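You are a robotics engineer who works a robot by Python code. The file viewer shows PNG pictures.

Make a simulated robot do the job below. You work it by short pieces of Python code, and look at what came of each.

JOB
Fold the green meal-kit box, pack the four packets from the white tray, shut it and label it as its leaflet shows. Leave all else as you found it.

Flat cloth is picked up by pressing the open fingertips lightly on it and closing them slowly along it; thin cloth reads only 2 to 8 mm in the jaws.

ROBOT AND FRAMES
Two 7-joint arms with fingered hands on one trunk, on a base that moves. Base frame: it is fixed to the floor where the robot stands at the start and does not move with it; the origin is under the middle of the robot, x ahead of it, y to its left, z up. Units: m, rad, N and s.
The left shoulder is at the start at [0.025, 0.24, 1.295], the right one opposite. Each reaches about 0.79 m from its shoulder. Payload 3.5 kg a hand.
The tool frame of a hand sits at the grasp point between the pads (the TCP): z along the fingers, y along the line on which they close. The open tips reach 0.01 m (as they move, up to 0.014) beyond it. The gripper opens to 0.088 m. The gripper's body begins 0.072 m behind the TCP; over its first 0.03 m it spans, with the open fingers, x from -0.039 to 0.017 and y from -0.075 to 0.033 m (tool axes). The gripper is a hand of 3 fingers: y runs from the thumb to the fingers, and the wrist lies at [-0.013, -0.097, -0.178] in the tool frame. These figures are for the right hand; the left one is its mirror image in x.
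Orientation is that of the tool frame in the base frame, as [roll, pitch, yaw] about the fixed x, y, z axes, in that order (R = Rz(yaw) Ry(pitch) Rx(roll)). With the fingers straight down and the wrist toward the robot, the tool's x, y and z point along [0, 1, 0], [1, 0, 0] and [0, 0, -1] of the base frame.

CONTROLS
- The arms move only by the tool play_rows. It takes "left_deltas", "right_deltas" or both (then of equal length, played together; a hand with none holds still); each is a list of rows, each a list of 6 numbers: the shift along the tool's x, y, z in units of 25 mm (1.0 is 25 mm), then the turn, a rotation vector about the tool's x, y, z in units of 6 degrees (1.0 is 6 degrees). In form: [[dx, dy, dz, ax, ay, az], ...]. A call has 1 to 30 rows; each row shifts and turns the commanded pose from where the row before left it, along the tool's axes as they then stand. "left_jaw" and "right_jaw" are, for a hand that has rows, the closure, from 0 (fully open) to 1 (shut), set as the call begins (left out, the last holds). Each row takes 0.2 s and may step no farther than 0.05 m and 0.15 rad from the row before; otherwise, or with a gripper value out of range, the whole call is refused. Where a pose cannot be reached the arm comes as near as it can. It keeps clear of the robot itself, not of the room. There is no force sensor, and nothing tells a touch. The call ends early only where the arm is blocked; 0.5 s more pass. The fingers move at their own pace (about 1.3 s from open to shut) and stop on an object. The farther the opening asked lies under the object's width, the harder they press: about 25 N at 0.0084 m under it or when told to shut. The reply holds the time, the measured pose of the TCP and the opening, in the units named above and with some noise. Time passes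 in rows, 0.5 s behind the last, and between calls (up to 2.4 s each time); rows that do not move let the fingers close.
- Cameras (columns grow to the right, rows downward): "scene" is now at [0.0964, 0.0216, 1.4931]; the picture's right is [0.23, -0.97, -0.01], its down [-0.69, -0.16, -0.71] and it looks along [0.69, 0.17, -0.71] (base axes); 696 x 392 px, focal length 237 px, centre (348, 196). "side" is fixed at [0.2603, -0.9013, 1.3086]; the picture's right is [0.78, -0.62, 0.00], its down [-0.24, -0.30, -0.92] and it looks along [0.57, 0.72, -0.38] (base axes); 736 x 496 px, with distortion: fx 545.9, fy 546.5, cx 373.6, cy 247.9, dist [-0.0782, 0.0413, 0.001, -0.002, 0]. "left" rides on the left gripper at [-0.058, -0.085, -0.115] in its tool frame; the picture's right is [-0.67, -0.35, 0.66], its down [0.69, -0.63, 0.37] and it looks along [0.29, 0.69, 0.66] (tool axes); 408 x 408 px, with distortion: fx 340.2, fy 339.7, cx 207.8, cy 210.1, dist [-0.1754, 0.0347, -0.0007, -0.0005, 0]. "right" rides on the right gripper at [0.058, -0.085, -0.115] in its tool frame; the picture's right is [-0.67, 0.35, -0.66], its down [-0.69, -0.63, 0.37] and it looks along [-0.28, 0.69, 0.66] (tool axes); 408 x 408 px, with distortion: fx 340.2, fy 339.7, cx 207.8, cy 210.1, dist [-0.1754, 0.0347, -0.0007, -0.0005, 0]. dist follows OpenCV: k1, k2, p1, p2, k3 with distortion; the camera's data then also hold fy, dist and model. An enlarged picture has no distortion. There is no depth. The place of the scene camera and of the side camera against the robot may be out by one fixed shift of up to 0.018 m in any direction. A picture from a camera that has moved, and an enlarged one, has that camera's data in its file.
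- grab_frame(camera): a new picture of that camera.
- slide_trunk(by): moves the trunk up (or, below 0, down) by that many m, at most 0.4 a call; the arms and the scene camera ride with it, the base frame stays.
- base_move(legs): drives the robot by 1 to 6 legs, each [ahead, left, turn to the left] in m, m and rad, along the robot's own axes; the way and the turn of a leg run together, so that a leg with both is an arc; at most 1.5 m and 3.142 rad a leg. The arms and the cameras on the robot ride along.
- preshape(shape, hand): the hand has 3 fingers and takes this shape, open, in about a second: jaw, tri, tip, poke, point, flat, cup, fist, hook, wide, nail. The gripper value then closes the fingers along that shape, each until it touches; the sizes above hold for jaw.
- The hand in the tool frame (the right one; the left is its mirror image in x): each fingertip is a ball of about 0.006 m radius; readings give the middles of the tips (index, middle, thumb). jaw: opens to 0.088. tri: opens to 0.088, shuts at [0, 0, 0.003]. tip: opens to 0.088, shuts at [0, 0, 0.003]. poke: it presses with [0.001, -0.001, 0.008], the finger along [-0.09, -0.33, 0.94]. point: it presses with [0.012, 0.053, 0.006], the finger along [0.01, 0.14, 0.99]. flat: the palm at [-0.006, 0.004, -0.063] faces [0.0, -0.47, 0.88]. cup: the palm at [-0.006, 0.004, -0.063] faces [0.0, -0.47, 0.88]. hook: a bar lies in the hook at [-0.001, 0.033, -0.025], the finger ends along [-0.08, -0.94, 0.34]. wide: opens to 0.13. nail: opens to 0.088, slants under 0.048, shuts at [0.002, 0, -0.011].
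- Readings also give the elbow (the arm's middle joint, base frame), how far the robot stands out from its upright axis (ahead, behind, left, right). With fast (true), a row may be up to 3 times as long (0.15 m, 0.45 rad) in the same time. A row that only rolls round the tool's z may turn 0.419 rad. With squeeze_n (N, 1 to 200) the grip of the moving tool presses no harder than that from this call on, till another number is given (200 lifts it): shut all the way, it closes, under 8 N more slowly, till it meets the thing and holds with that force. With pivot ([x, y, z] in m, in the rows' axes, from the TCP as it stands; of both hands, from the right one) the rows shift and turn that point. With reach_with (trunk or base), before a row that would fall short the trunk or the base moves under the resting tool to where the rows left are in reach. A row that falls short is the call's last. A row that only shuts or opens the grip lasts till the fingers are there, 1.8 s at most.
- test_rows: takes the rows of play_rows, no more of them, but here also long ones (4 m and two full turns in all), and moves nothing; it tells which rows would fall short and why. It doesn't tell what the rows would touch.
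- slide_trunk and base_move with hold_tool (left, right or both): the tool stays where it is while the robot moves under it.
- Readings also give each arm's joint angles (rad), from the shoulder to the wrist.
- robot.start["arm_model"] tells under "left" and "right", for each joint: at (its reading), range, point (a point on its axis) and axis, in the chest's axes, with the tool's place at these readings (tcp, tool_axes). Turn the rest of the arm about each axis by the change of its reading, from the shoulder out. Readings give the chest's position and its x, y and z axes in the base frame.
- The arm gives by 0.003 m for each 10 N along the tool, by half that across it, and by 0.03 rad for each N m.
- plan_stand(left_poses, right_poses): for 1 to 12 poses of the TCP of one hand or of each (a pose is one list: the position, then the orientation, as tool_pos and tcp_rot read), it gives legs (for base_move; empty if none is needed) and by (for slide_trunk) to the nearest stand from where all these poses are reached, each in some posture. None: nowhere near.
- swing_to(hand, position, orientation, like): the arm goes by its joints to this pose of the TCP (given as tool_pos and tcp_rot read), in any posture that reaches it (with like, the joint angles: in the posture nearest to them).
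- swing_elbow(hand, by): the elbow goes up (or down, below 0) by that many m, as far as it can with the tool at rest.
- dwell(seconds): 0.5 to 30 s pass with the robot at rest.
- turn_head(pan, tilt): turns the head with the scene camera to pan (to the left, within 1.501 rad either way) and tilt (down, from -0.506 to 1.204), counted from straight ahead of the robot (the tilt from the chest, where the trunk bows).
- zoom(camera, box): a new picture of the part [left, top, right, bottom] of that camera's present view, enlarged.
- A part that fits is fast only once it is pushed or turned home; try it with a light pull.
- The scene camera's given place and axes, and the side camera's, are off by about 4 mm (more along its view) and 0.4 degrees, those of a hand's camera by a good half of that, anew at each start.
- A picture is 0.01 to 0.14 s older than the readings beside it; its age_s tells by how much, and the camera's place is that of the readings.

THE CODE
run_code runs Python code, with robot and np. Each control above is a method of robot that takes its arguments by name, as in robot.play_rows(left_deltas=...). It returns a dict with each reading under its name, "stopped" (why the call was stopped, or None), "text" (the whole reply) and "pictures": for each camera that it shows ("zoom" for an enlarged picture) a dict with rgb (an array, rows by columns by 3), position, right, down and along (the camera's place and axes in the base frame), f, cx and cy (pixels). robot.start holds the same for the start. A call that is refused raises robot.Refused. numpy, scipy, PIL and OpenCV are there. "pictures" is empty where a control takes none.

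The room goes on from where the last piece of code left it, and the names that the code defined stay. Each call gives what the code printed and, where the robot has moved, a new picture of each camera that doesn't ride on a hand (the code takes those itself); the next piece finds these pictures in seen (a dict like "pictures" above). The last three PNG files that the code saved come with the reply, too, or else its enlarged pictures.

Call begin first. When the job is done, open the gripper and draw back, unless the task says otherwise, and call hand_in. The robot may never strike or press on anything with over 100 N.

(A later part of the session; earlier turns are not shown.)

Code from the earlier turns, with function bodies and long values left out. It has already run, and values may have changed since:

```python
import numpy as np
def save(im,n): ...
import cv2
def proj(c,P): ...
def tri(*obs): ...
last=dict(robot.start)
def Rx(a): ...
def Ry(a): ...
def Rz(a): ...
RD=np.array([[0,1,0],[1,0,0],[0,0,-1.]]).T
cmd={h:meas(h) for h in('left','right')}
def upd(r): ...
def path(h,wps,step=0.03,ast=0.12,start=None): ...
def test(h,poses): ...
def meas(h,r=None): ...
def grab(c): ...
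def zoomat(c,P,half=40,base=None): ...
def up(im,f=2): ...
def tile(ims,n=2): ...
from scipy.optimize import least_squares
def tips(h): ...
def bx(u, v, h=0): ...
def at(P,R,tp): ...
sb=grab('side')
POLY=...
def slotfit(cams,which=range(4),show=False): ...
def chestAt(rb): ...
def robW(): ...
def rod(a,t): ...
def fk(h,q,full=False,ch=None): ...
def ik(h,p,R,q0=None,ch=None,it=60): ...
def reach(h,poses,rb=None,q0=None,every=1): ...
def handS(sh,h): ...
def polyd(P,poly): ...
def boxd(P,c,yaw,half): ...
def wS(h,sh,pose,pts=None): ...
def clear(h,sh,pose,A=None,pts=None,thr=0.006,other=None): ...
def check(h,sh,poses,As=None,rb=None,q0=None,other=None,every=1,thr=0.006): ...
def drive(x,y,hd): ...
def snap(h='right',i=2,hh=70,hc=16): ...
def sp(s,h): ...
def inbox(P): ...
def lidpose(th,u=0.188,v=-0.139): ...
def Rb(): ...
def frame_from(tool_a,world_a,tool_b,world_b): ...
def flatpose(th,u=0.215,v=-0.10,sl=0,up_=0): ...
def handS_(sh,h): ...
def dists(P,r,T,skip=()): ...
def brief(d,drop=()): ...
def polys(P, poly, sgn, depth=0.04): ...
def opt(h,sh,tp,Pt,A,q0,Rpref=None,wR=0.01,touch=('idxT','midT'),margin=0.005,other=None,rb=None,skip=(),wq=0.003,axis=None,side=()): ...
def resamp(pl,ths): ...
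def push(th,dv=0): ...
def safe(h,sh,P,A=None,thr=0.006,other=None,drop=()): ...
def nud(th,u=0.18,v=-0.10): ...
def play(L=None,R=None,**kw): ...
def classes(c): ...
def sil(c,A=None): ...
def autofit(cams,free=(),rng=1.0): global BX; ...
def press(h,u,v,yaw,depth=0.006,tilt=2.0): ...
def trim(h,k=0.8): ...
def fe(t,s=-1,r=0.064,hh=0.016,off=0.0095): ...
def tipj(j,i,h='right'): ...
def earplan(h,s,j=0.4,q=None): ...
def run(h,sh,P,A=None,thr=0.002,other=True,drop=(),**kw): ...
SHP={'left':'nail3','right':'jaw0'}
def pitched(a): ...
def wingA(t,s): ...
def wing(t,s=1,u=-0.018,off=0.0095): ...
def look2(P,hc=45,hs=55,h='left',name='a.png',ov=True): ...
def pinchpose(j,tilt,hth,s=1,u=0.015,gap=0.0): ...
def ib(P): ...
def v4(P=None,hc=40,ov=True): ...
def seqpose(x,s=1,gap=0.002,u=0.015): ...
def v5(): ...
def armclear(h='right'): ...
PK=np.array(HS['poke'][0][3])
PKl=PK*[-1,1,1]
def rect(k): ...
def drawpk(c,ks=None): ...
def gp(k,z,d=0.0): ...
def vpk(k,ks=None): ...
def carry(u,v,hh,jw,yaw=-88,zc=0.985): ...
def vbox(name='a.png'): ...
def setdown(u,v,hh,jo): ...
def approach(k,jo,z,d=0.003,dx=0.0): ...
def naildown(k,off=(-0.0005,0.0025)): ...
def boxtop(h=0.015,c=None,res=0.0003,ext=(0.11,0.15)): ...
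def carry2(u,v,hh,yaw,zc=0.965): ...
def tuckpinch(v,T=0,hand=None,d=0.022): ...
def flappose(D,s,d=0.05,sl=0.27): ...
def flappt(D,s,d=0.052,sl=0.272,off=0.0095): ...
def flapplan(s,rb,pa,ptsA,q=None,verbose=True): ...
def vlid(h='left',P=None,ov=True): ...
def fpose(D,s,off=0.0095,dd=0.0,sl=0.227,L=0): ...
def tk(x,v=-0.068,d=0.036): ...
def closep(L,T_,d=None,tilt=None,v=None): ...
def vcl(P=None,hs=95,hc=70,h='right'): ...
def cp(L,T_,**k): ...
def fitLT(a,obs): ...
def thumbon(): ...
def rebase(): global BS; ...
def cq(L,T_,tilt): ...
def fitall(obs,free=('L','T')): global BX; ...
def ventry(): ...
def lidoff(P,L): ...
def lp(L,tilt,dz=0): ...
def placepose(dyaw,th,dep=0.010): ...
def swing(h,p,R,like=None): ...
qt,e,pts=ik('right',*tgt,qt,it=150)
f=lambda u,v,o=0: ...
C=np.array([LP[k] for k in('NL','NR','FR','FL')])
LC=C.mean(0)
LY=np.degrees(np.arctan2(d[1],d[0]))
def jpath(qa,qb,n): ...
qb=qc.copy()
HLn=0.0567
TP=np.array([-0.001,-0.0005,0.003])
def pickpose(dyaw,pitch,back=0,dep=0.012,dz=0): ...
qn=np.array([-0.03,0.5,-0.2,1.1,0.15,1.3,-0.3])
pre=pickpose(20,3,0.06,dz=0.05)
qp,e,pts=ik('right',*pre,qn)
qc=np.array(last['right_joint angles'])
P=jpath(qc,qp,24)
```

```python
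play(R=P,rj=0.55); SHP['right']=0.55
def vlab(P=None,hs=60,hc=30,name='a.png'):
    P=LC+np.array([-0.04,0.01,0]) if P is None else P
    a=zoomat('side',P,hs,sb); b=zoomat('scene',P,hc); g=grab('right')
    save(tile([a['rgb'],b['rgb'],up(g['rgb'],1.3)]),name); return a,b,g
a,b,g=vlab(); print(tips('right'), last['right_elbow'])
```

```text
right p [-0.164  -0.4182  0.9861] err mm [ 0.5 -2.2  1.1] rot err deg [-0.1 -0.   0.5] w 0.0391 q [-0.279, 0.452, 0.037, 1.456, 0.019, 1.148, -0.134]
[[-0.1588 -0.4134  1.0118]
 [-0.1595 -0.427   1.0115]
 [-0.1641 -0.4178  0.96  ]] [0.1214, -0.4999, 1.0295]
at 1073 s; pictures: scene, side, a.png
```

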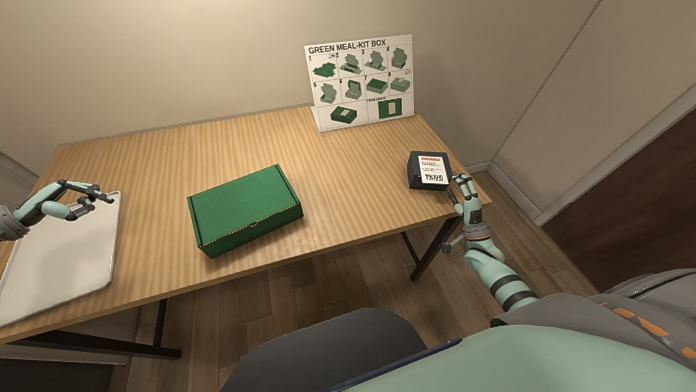

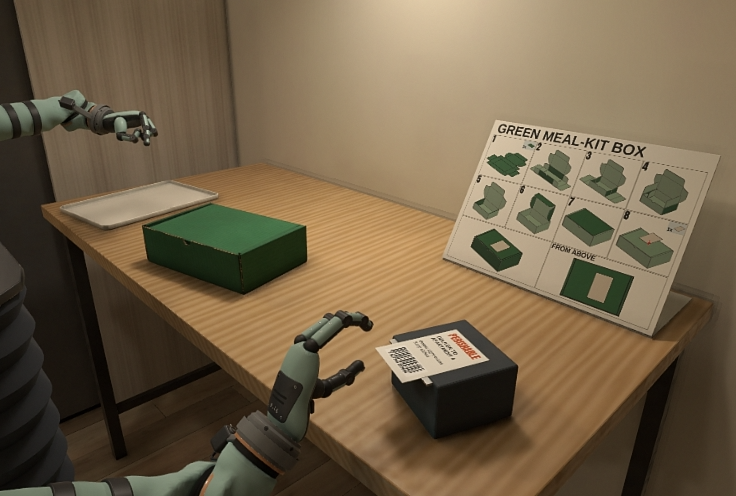

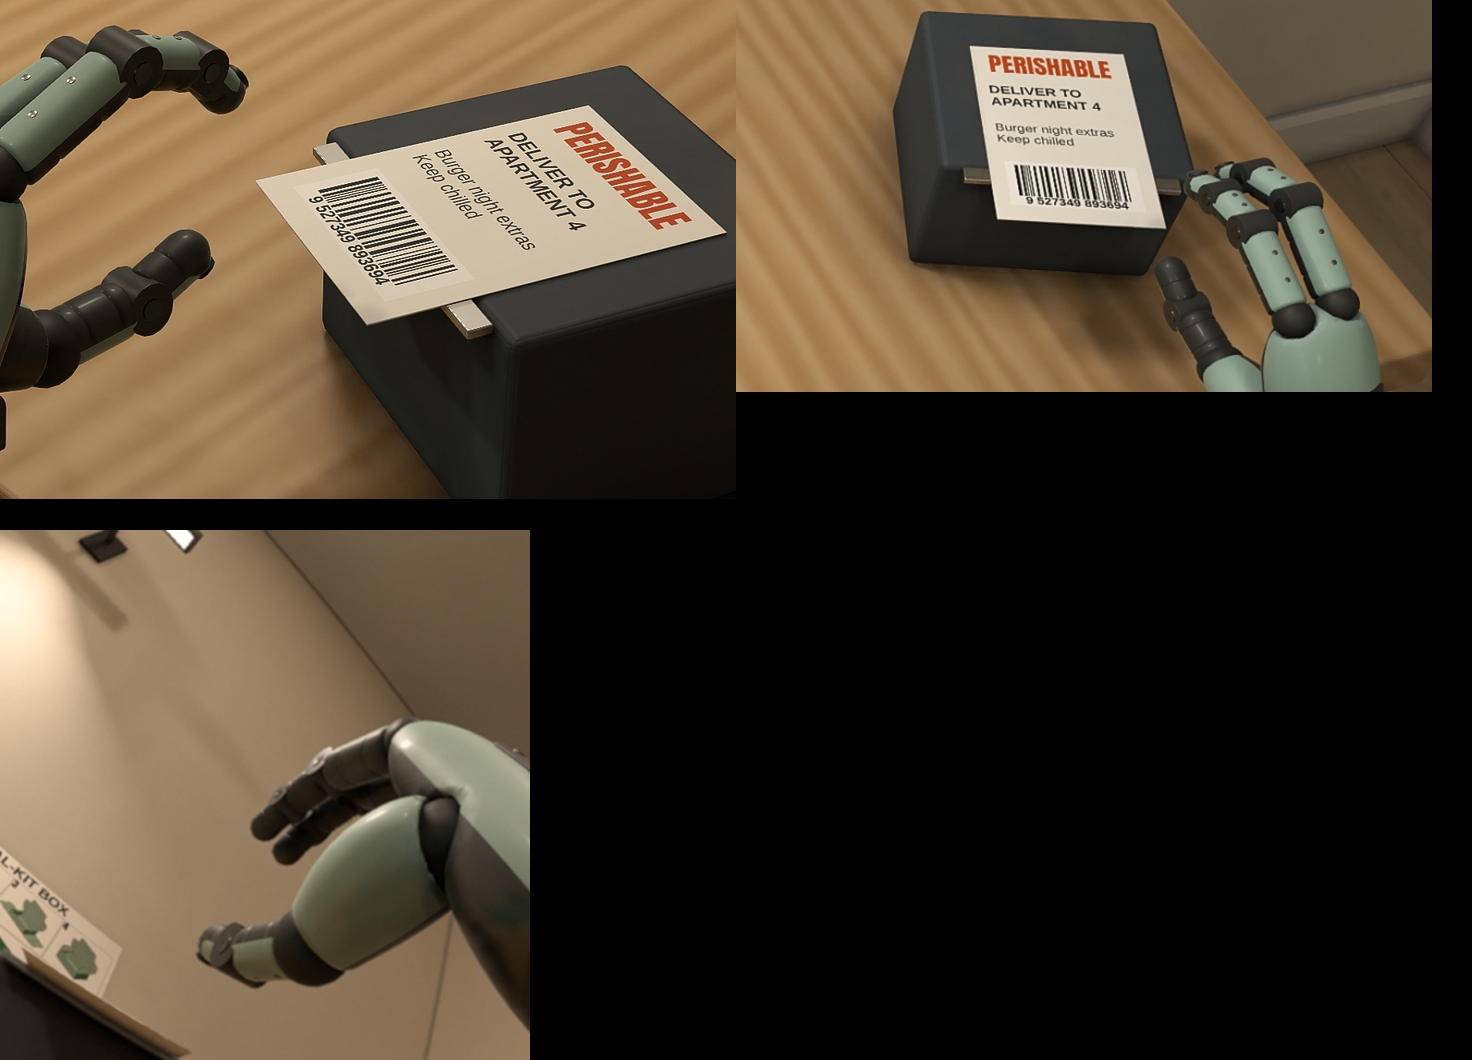

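```python
p,e=tri((a,187,253),(b,434,272)); print(p,e,(p-tips('right')[2])*1000)
P=path('right',[pickpose(20,3,0.055),pickpose(20,3,0.03)],0.012)
run('right',0.55,P,thr=0.008,drop=('thbT-disp',))
a,b,g=vlab(hs=45,hc=22)
tl=(tips('right')-LC)@Rz(LY); print(np.round(tl,4))
def mark(c,Ps,col=(255,0,0),im=None):
    im=np.ascontiguousarray(c['rgb']).copy() if im is None else im
    for u,v in proj(c,np.atleast_2d(Ps)): cv2.drawMarker(im,(int(round(u)),int(round(v))),col,cv2.MARKER_CROSS,9,1)
    return im
Ps=np.vstack([tips('right'),C])
save(tile([mark(a,Ps),mark(b,Ps),up(mark(g,Ps),1.5)]),'a.png')
```

```text
[-0.1635 -0.4185  0.959 ] 0.0004856184471446624 [ 0.5898 -0.6296 -0.955 ]
right p [-0.1319 -0.4183  0.9375] err mm [ 2.7 -1.5  2.5] rot err deg [-0.2 -0.   0.3] w 0.0391 q [-0.101, 0.419, -0.009, 1.121, -0.084, 1.346, -0.182]
[[-0.0698 -0.0044  0.0288]
 [-0.0655 -0.0173  0.0286]
 [-0.0731 -0.0105 -0.023 ]]
at 1075 s; pictures: scene, side, a.png
```

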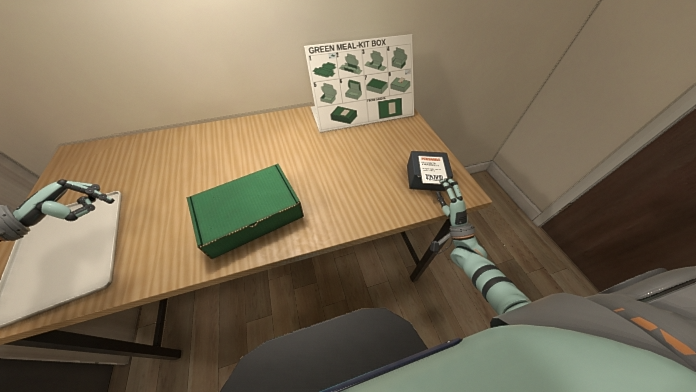

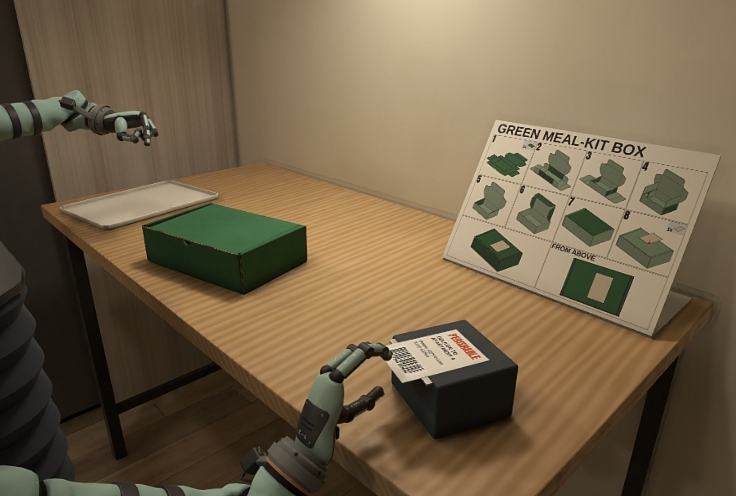

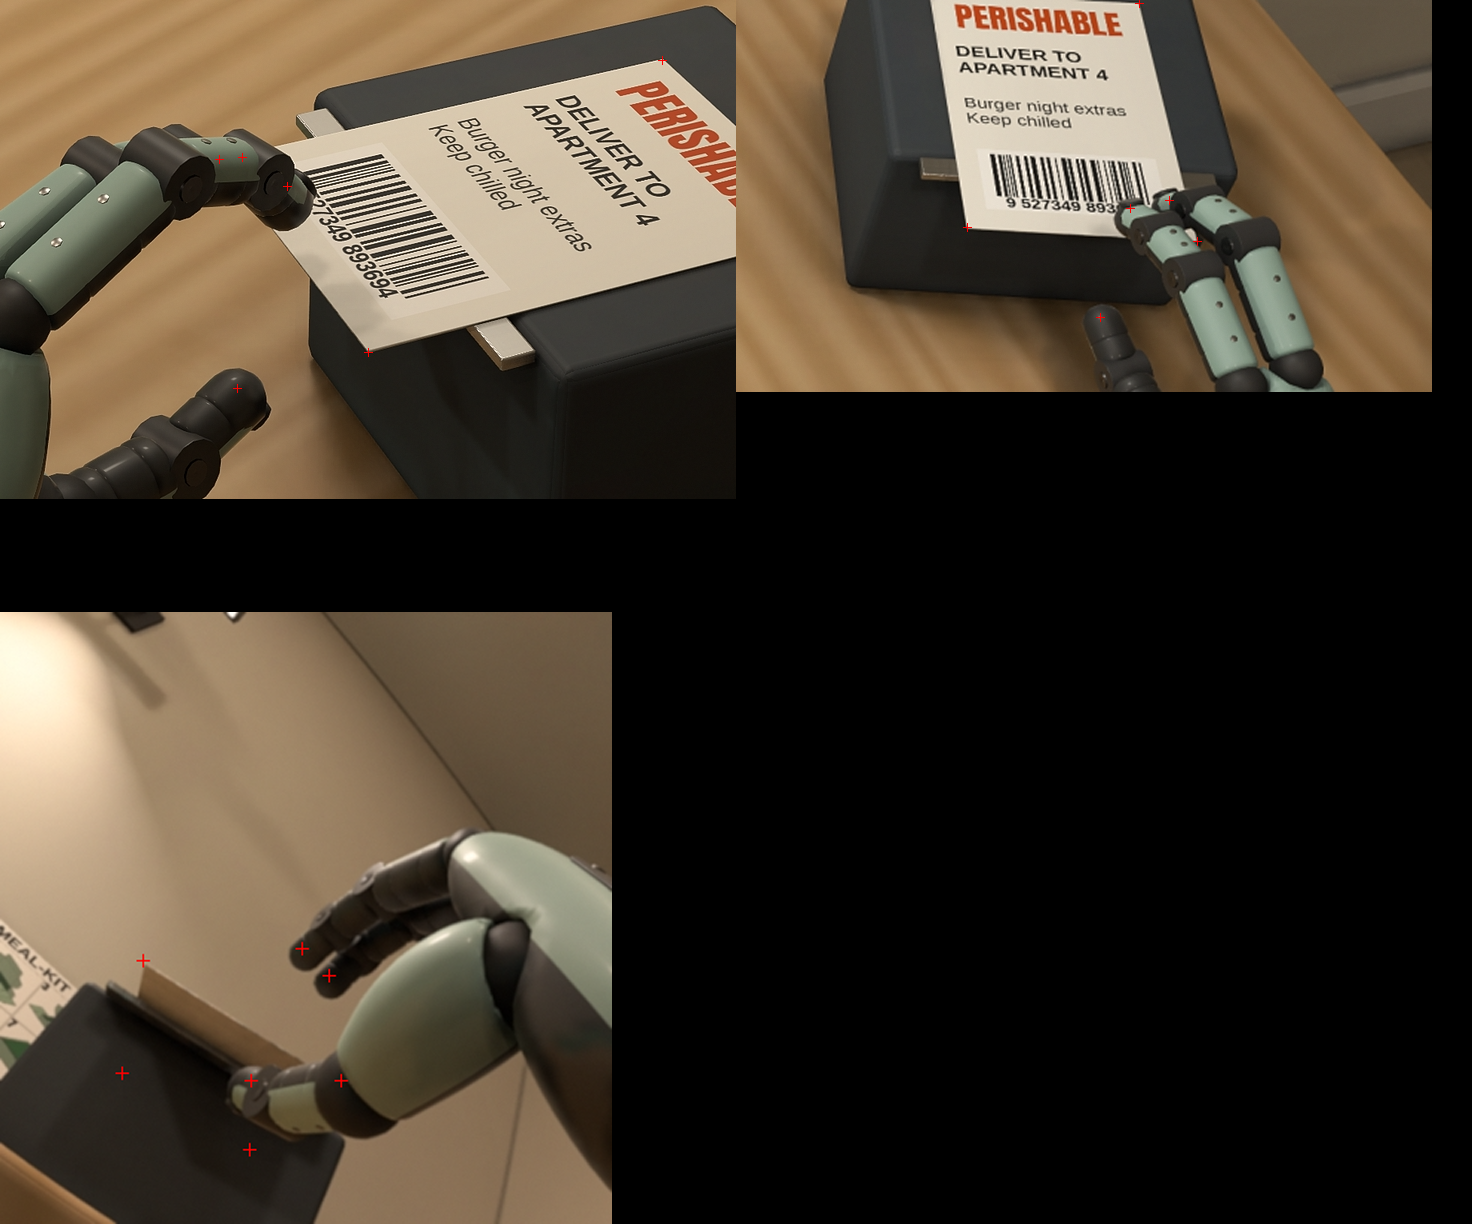

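```python
ps=pickpose(20,3)
P=path('right',[(ps[0]+np.array([-0.002,0.001,-0.002]),ps[1])],0.008)
run('right',0.55,P,thr=0.008,drop=('thbT-disp',))
def lt(): return np.round((tips('right')-LC)@Rz(LY),4)
print(lt())
play(R=[cmd['right']]*4,rj=0.8); print(lt())
a,b,g=vlab(hs=40,hc=22)
```

```text
right p [-0.1049 -0.417   0.9347] err mm [ 1.6 -0.5  1.7] rot err deg [-0.2 -0.   0.3] w 0.0391 q [-0.012, 0.415, -0.017, 1.026, -0.093, 1.354, -0.183]
[[-0.0452  0.0066  0.026 ]
 [-0.0409 -0.0063  0.0258]
 [-0.0485  0.0005 -0.0258]]
right p [-0.1051 -0.4172  0.9348] err mm [ 1.5 -0.7  1.8] rot err deg [-0.2 -0.1  0.3] w 0.0167 q [-0.012, 0.415, -0.017, 1.026, -0.091, 1.353, -0.182]
[[-0.0472  0.0055  0.0137]
 [-0.0403 -0.0069  0.0153]
 [-0.0462  0.0007 -0.015 ]]
at 1078 s; pictures: scene, side, a.png
```

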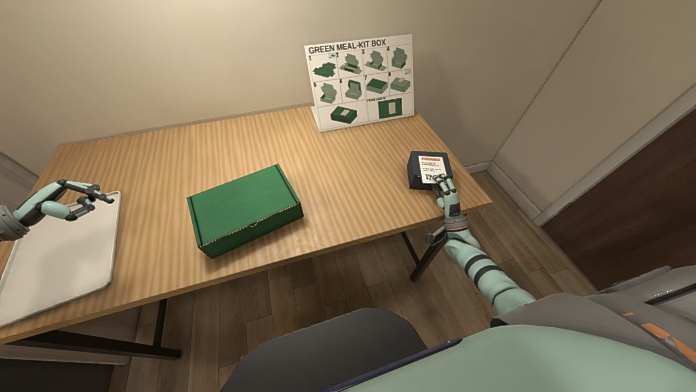

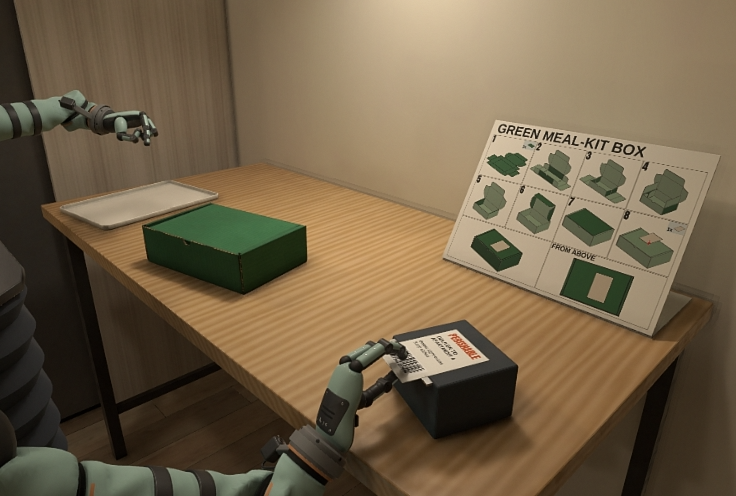

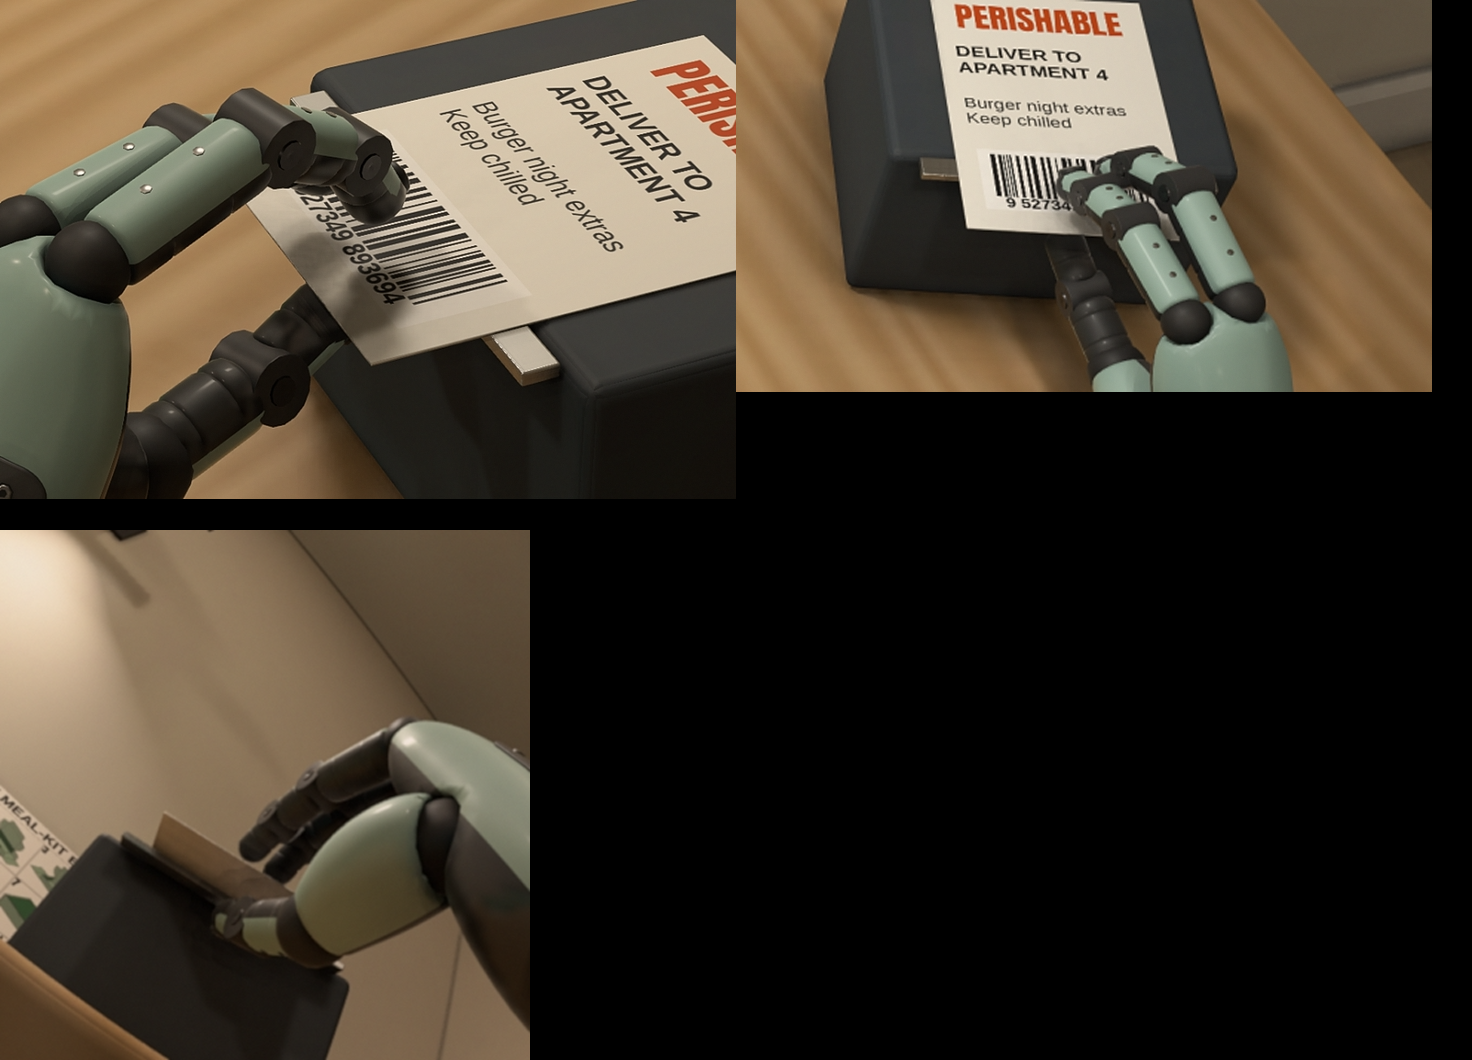

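```python
play(R=[cmd['right']]*4,rj=0.92,squeeze_n=10); print(lt())
play(R=[cmd['right']]*6,rj=1.0,squeeze_n=10); print(lt()); SHP['right']=1.0
a,b,g=vlab(LC+np.array([-0.015,0.005,0]),hs=48,hc=24)
```

```text
right p [-0.1051 -0.4172  0.9348] err mm [ 1.5 -0.7  1.8] rot err deg [-0.2 -0.1  0.4] w 0.0059 q [-0.012, 0.415, -0.017, 1.026, -0.091, 1.353, -0.182]
[[-0.0464  0.0059  0.0104]
 [-0.0417 -0.0073  0.0089]
 [-0.0458  0.0005 -0.0106]]
right p [-0.1052 -0.4172  0.935 ] err mm [ 1.4 -0.7  2. ] rot err deg [-0.2 -0.   0.3] w 0.0001 q [-0.012, 0.415, -0.016, 1.026, -0.091, 1.353, -0.183]
[[-0.0476  0.0067  0.0037]
 [-0.043  -0.0079  0.0036]
 [-0.0464  0.0006 -0.0045]]
at 1081 s; pictures: scene, side, a.png
```

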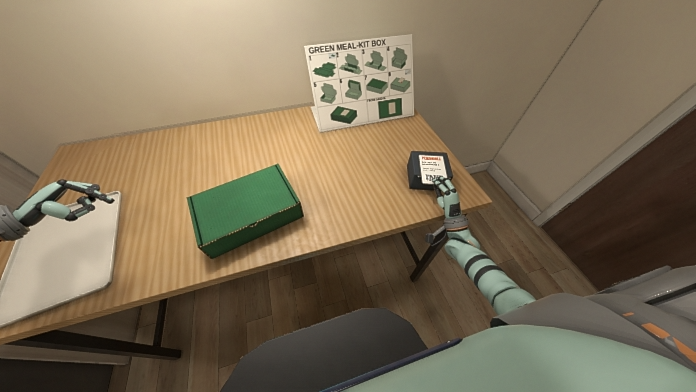

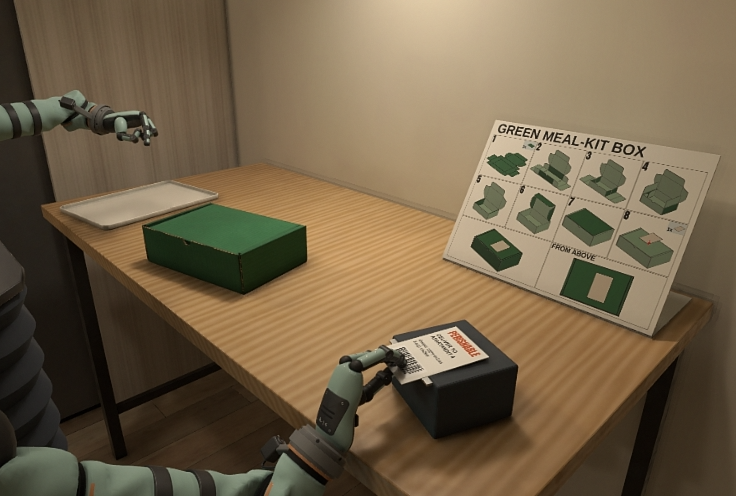

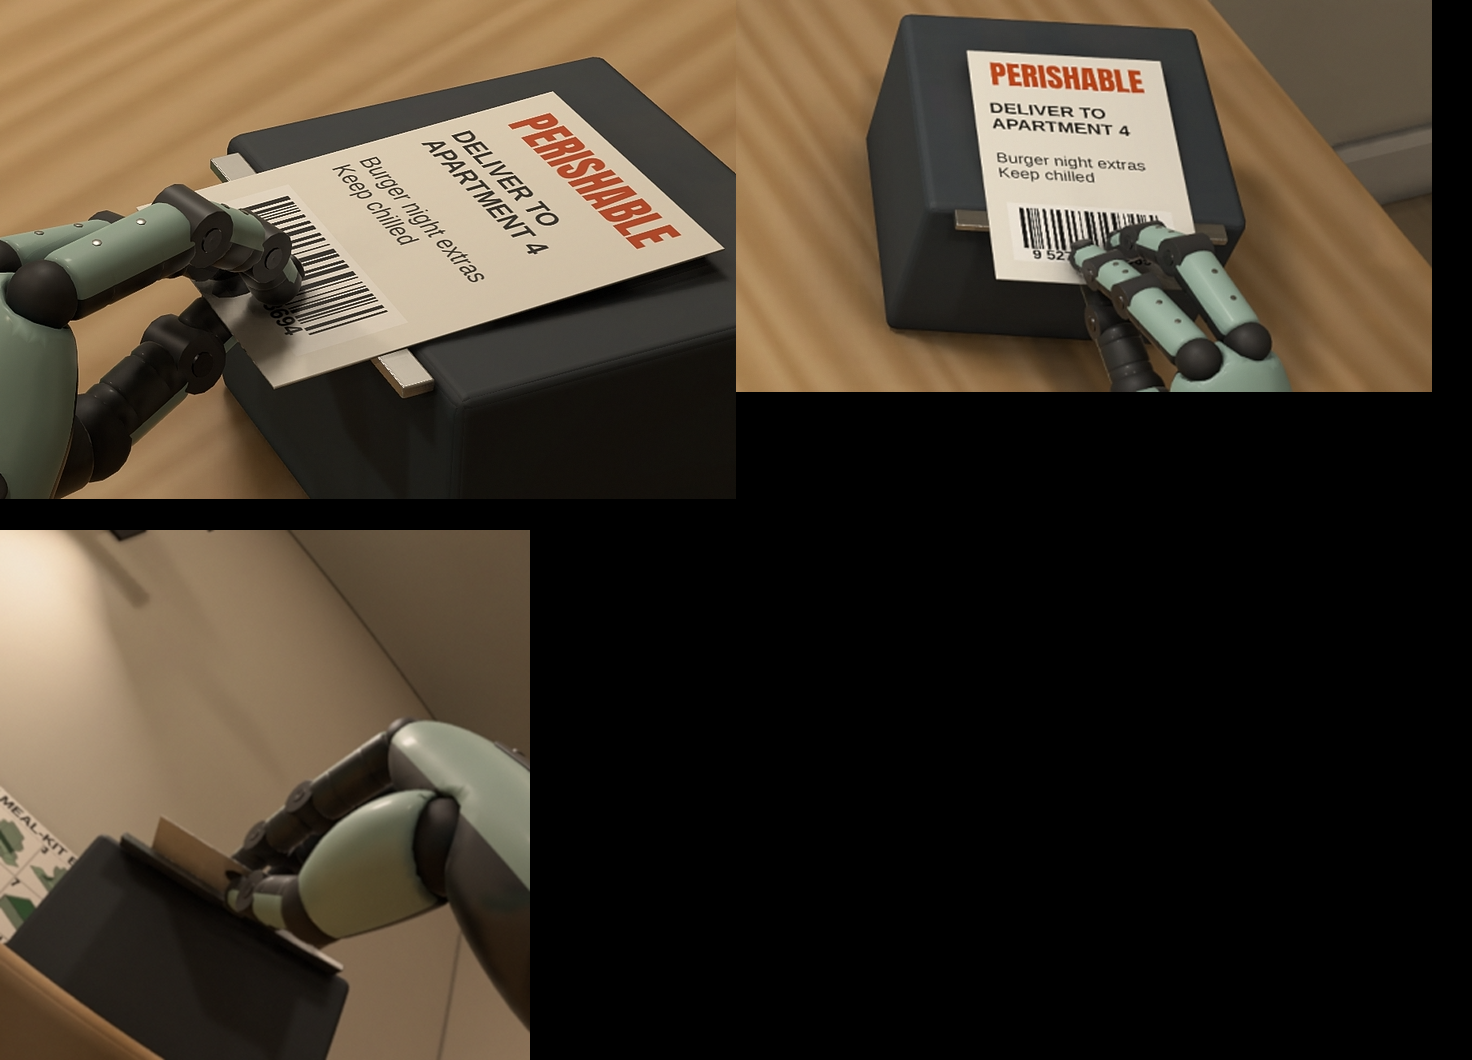

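```python
p,R=cmd['right']
play(R=path('right',[(p+np.array([-0.002,0,0.008]),R)],0.002)+path('right',[(p+np.array([-0.008,0.002,0.03]),R)],0.005,start=(p+np.array([-0.002,0,0.008]),R)))
print(lt())
a,b,g=vlab(LC+np.array([-0.015,0.005,0.03]),hs=52,hc=26)
```

```text
right p [-0.1124 -0.4152  0.964 ] err mm [ 2.2 -0.7  1. ] rot err deg [-0.2 -0.1  0.4] w 0.0001 q [-0.099, 0.426, 0.01, 1.236, -0.028, 1.201, -0.15]
[[-0.0551  0.0059  0.0327]
 [-0.0499 -0.0081  0.033 ]
 [-0.0539 -0.0001  0.0245]]
at 1084 s; pictures: scene, side, a.png
```

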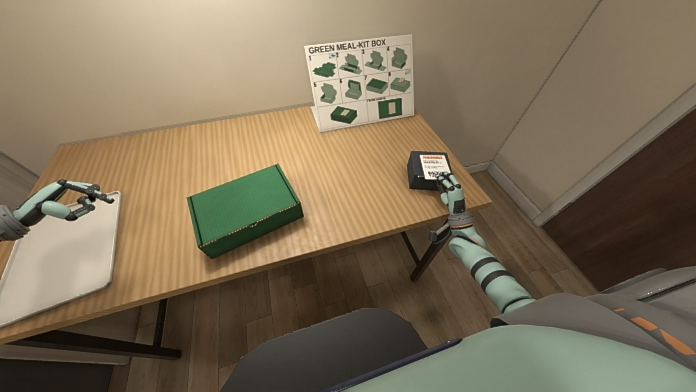

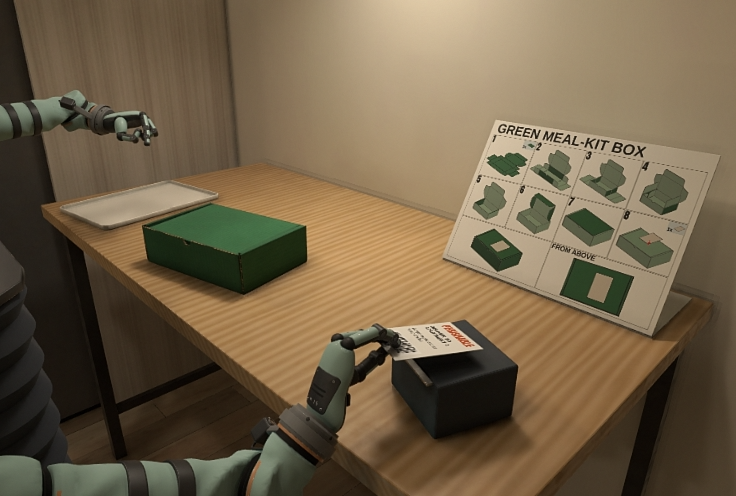

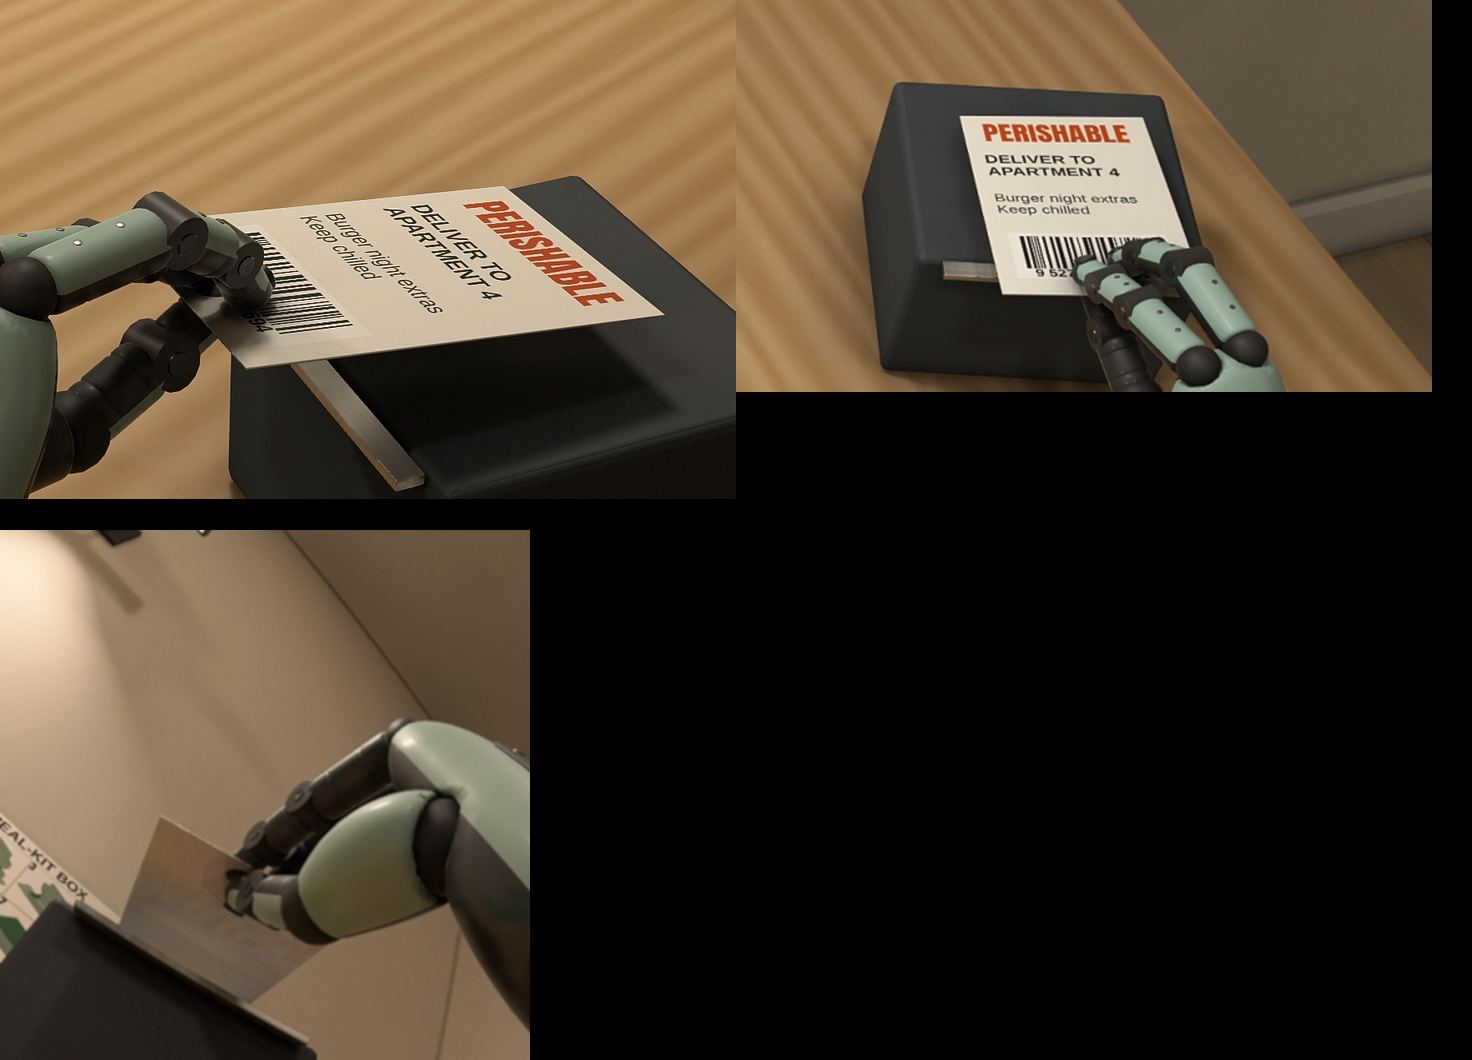

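```python
def labmask(c):
    im=c['rgb'].astype(int); r,g_,b_=im[...,0],im[...,1],im[...,2]
    return ((b_>125)&(r>170)&(r>=g_)&((r-b_)<72)).astype(np.uint8)
def labcorners(Rl,pc): return np.array([[-HLn,0.0379,0],[-HLn,-0.0379,0],[HLn,-0.0379,0],[HLn,0.0379,0]])@Rl.T+pc
def fitlab(obs,x0):
    def f(x):
        Cc=labcorners(Rz(x[3])@Ry(x[4])@Rx(x[5]),x[:3])
        return np.concatenate([proj(c,Cc[i])[0]-np.array(px) for c,i,px in obs])
    r=least_squares(f,x0,x_scale=[.001]*3+[1]*3); print(np.round(r.x,4),np.round(r.fun,1)); return r.x
x=fitlab([(a,1,(246,368)),(a,2,(664,314)),(a,3,(505,186)),(b,0,(1003-736,294)),(b,3,(960-736,116)),(b,2,(1143-736,117))],np.r_[LC+[0,0,0.02],LY,8,0])
print(labcorners(Rz(x[3])@Ry(x[4])@Rx(x[5]),x[:3]))
upd(robot.dwell(seconds=1.0)); print(lt())
a,b,g=vlab(LC+np.array([-0.015,0.005,0.03]),hs=52,hc=26)
```

```text
[ -0.069   -0.4311   0.9565 -21.5731   6.7575  -3.679 ] [-0.1  0.3  0.5  0.3 -1.4  0.6 -0.7 -0.8  0.2 -0.8  0.4 -1. ]
[[-0.1077 -0.3751  0.9607]
 [-0.135  -0.4457  0.9656]
 [-0.0303 -0.4871  0.9522]
 [-0.003  -0.4165  0.9474]]
[[-0.0549  0.006   0.0326]
 [-0.0497 -0.0081  0.0329]
 [-0.0537 -0.0001  0.0244]]
at 1085 s; pictures: scene, side, a.png
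```

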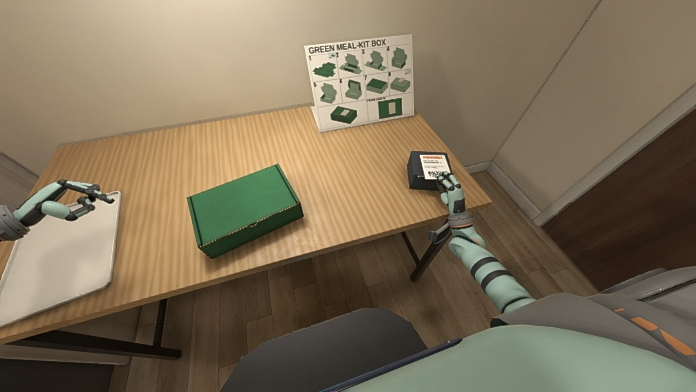

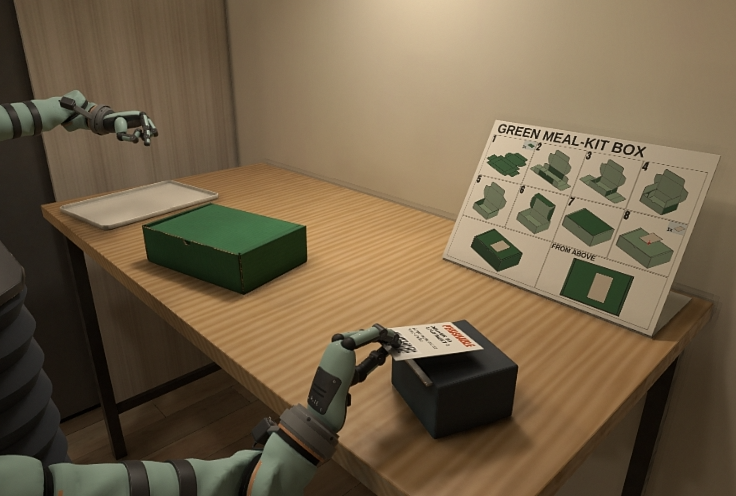

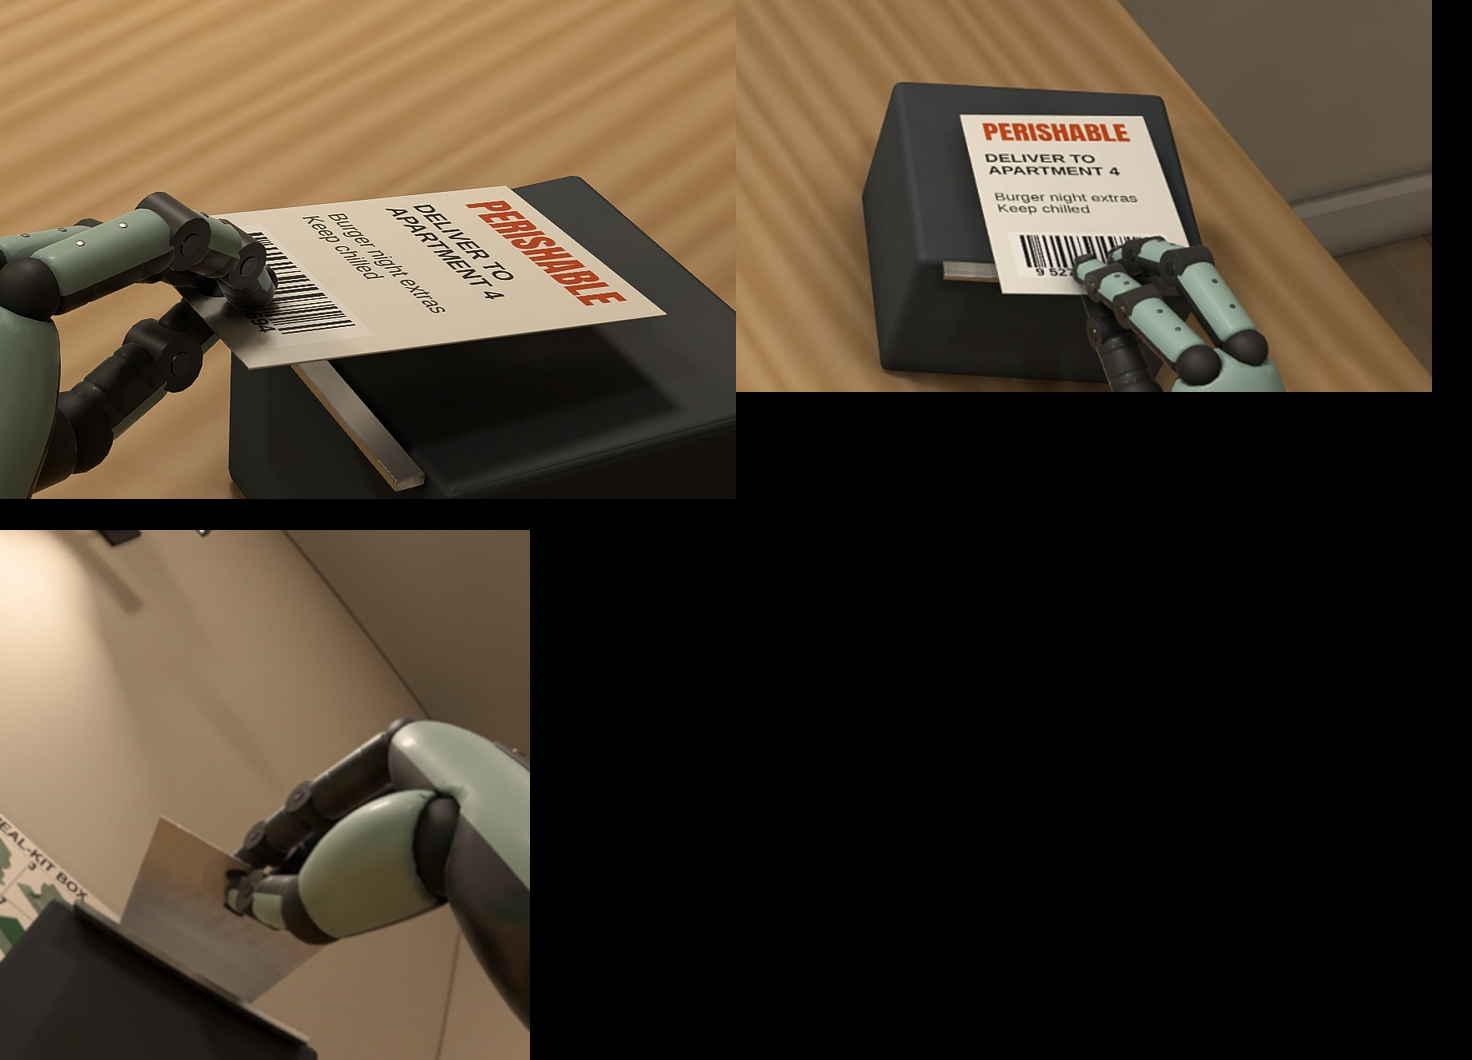

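```python
def setrel(x):
    global REL
    p,R=meas('right'); Rl=Rz(x[3])@Ry(x[4])@Rx(x[5]); REL=(R.T@(x[:3]-p),R.T@Rl)
setrel(x+np.array([0.0003,0,0,0,0,0]))
def labnow(pose=None):
    p,R=pose or meas('right'); return p+R@REL[0],R@REL[1]
HLID=0.0755; VT=-0.0205
def placepose(th,dz=0,du=0,dv=0,dy=0,roll=0):
    Rl=Rb()@Rz(dy)@Ry(th)@Rx(roll); far=bx(HLn+du,VT+dv,HLID+dz); pc=far-Rl@np.array([HLn,0,0])
    R=Rl@REL[1].T; return pc-R@REL[0],R
qn=np.array([0.4,0.0,-0.8,1.0,0.5,0.9,-0.6])
for th in (14,16,18,20):
    ps=placepose(th); q,e,pts=ik('right',*ps,qn); print(th,np.round(q,2),round(e,4),brief(clear('right',0.85,ps,None,pts,0.02)),ib(ps[0]))
print(PK,PKl, POLY['T'], POLY['DL'])
for Rp in (Rz(-30)@Ry(-25)@RD,Rz(-50)@Ry(-30)@RD,Rz(-70)@Ry(-35)@RD):
    ps=at(bx(0.046,VT,0.085),Rp,PKl); q,e,pts=ik('left',*ps,it=150); print(np.round(q,2),round(e,4),brief(clear('left','poke',ps,None,pts,0.03,('right',0.85,placepose(17)))))
```

```text
14 [ 0.49 -0.06 -0.86  0.82  0.38  1.12 -0.54] 0.0002 thb1-F:1 thb2-F:3 thb1-L:4 thb2-L:5 thbT-L:7 thb1-T:4 thb2-T:5 thbT-T:19 wrist-table:-9 fore-table:-2 [[-0.0433 -0.0218  0.1023]]
16 [ 0.46 -0.04 -0.84  0.9   0.42  1.02 -0.54] 0.0001 thb1-F:6 thb2-F:8 thb1-L:8 thb2-L:10 thbT-L:11 thb1-T:8 thb2-T:10 wrist-table:-1 fore-table:7 [[-0.0423 -0.0218  0.1058]]
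18 [ 0.44 -0.03 -0.83  0.97  0.47  0.93 -0.55] 0.0 thb1-F:11 thb2-F:13 thb1-L:13 thb2-L:14 thbT-L:15 thb1-T:13 thb2-T:15 wrist-table:9 fore-table:16 [[-0.0412 -0.0218  0.1092]]
20 [ 0.42 -0.02 -0.81  1.03  0.53  0.85 -0.56] 0.0 thb1-F:16 thb2-F:18 thb1-L:17 thb2-L:19 thbT-L:19 thb1-T:17 thb2-T:19 wrist-table:18 [[-0.04   -0.0218  0.1126]]
[0.001 0.    0.003] [-0.001  0.     0.003] [(0.329, -0.116), (0.385, -0.116), (0.397, -0.1), (0.397, 0.1), (0.385, 0.116), (0.329, 0.116)] [(0.163, 0.1212), (0.172, 0.143), (0.2025, 0.169), (0.235, 0.186), (0.299, 0.186), (0.321, 0.1212)]
[ 0.52  0.44 -0.49  1.43  0.8  -0.68  0.17] 0.0 idx2-L:18 idxT-L:4 thb1-L:28 thb2-L:20 thbT-L:20 thb1-other:26 thb2-other:29 cam-other:26
[ 0.58  0.44 -0.39  1.2   1.68 -0.78 -0.78] 0.0 idx2-L:18 idxT-L:4 thb1-L:23 thb2-L:18 thbT-L:18
[ 0.78  0.37 -0.29  0.7   2.21 -1.29 -1.24] 0.0002 idx2-L:18 idxT-L:4 mid2-L:29 midT-L:29 thb1-L:18 thb2-L:16 thbT-L:16
at 1085 s; pictures: none, as the robot has not moved
```

```python
p,R=cmd['right']; hi=placepose(20,0.06); 
wp=[(p+np.array([-0.01,0.0,0.06]),R),hi,placepose(20,0.03)]
P=path('right',wp,0.018,0.05); print(len(P))
print(min(labcorners(labnow(ps)[1],labnow(ps)[0])[:,2].min() for ps in P[3:]))
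check('right',1.0,P,every=4,thr=0.02); print(test('right',P[:30]))
run('right',1.0,P,thr=0.015)
print(np.round((tips('right')-meas('right')[0])@meas('right')[1],4))
def vpl(hs=60,hc=40,ov=True,P=None):
    P=bx(0,-0.02,0.095) if P is None else P
    a=zoomat('side',P,hs,sb); b=zoomat('scene',P,hc); g=grab('right'); gl=grab('left')
    pc,Rl=labnow(); Ps=labcorners(Rl,pc); T=labcorners(Rb(),bx(0,VT,HLID))
    ims=[mark(c,T,(255,255,0),mark(c,Ps) if ov else None) for c in (a,b,g,gl)]
    save(tile([ims[0],ims[1],up(ims[2],1.3),up(ims[3],1.3)]),'a.png'); return a,b,g,gl
a,b,g,gl=vpl(P=bx(0,-0.02,0.11))
```

```text
35
0.967
0 [-0.1  0.4  0.   1.3  0.   1.2 -0.1]  {}
4 [-0.2  0.4  0.   1.6  0.1  0.9 -0.1]  {}
8 [-0.2  0.4 -0.1  1.7  0.1  0.8 -0.1]  {}
12 [-0.2  0.3 -0.1  1.7  0.1  0.7 -0.1]  {}
16 [-0.1  0.2 -0.2  1.7  0.1  0.6 -0.1]  {}
20 [-0.1  0.1 -0.3  1.7  0.   0.5 -0.2]  {}
24 [ 0.   0.  -0.4  1.6  0.   0.5 -0.2]  {}
28 [ 0.1 -0.1 -0.5  1.5  0.1  0.5 -0.2]  {}
32 [ 0.2 -0.2 -0.5  1.3  0.1  0.5 -0.2]  {}
every row is in reach
right fingertips at the last pose, as now bent (base frame): [[0.619, -0.024, 1.035], [0.628, -0.036, 1.033], [0.62, -0.03, 1.027]]
right p [-0.0474  0.0997  1.0038] err mm [-2.6 -0.7 -0.3] rot err deg [-0.3  0.2  0.5] w 0.0001 q [0.361, -0.012, -0.744, 1.211, 0.55, 0.675, -0.572]
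[[ 0.006   0.0032  0.003 ]
 [-0.009   0.0035  0.003 ]
 [-0.0001 -0.0051  0.0024]]
at 1094 s; pictures: scene, side, a.png
```

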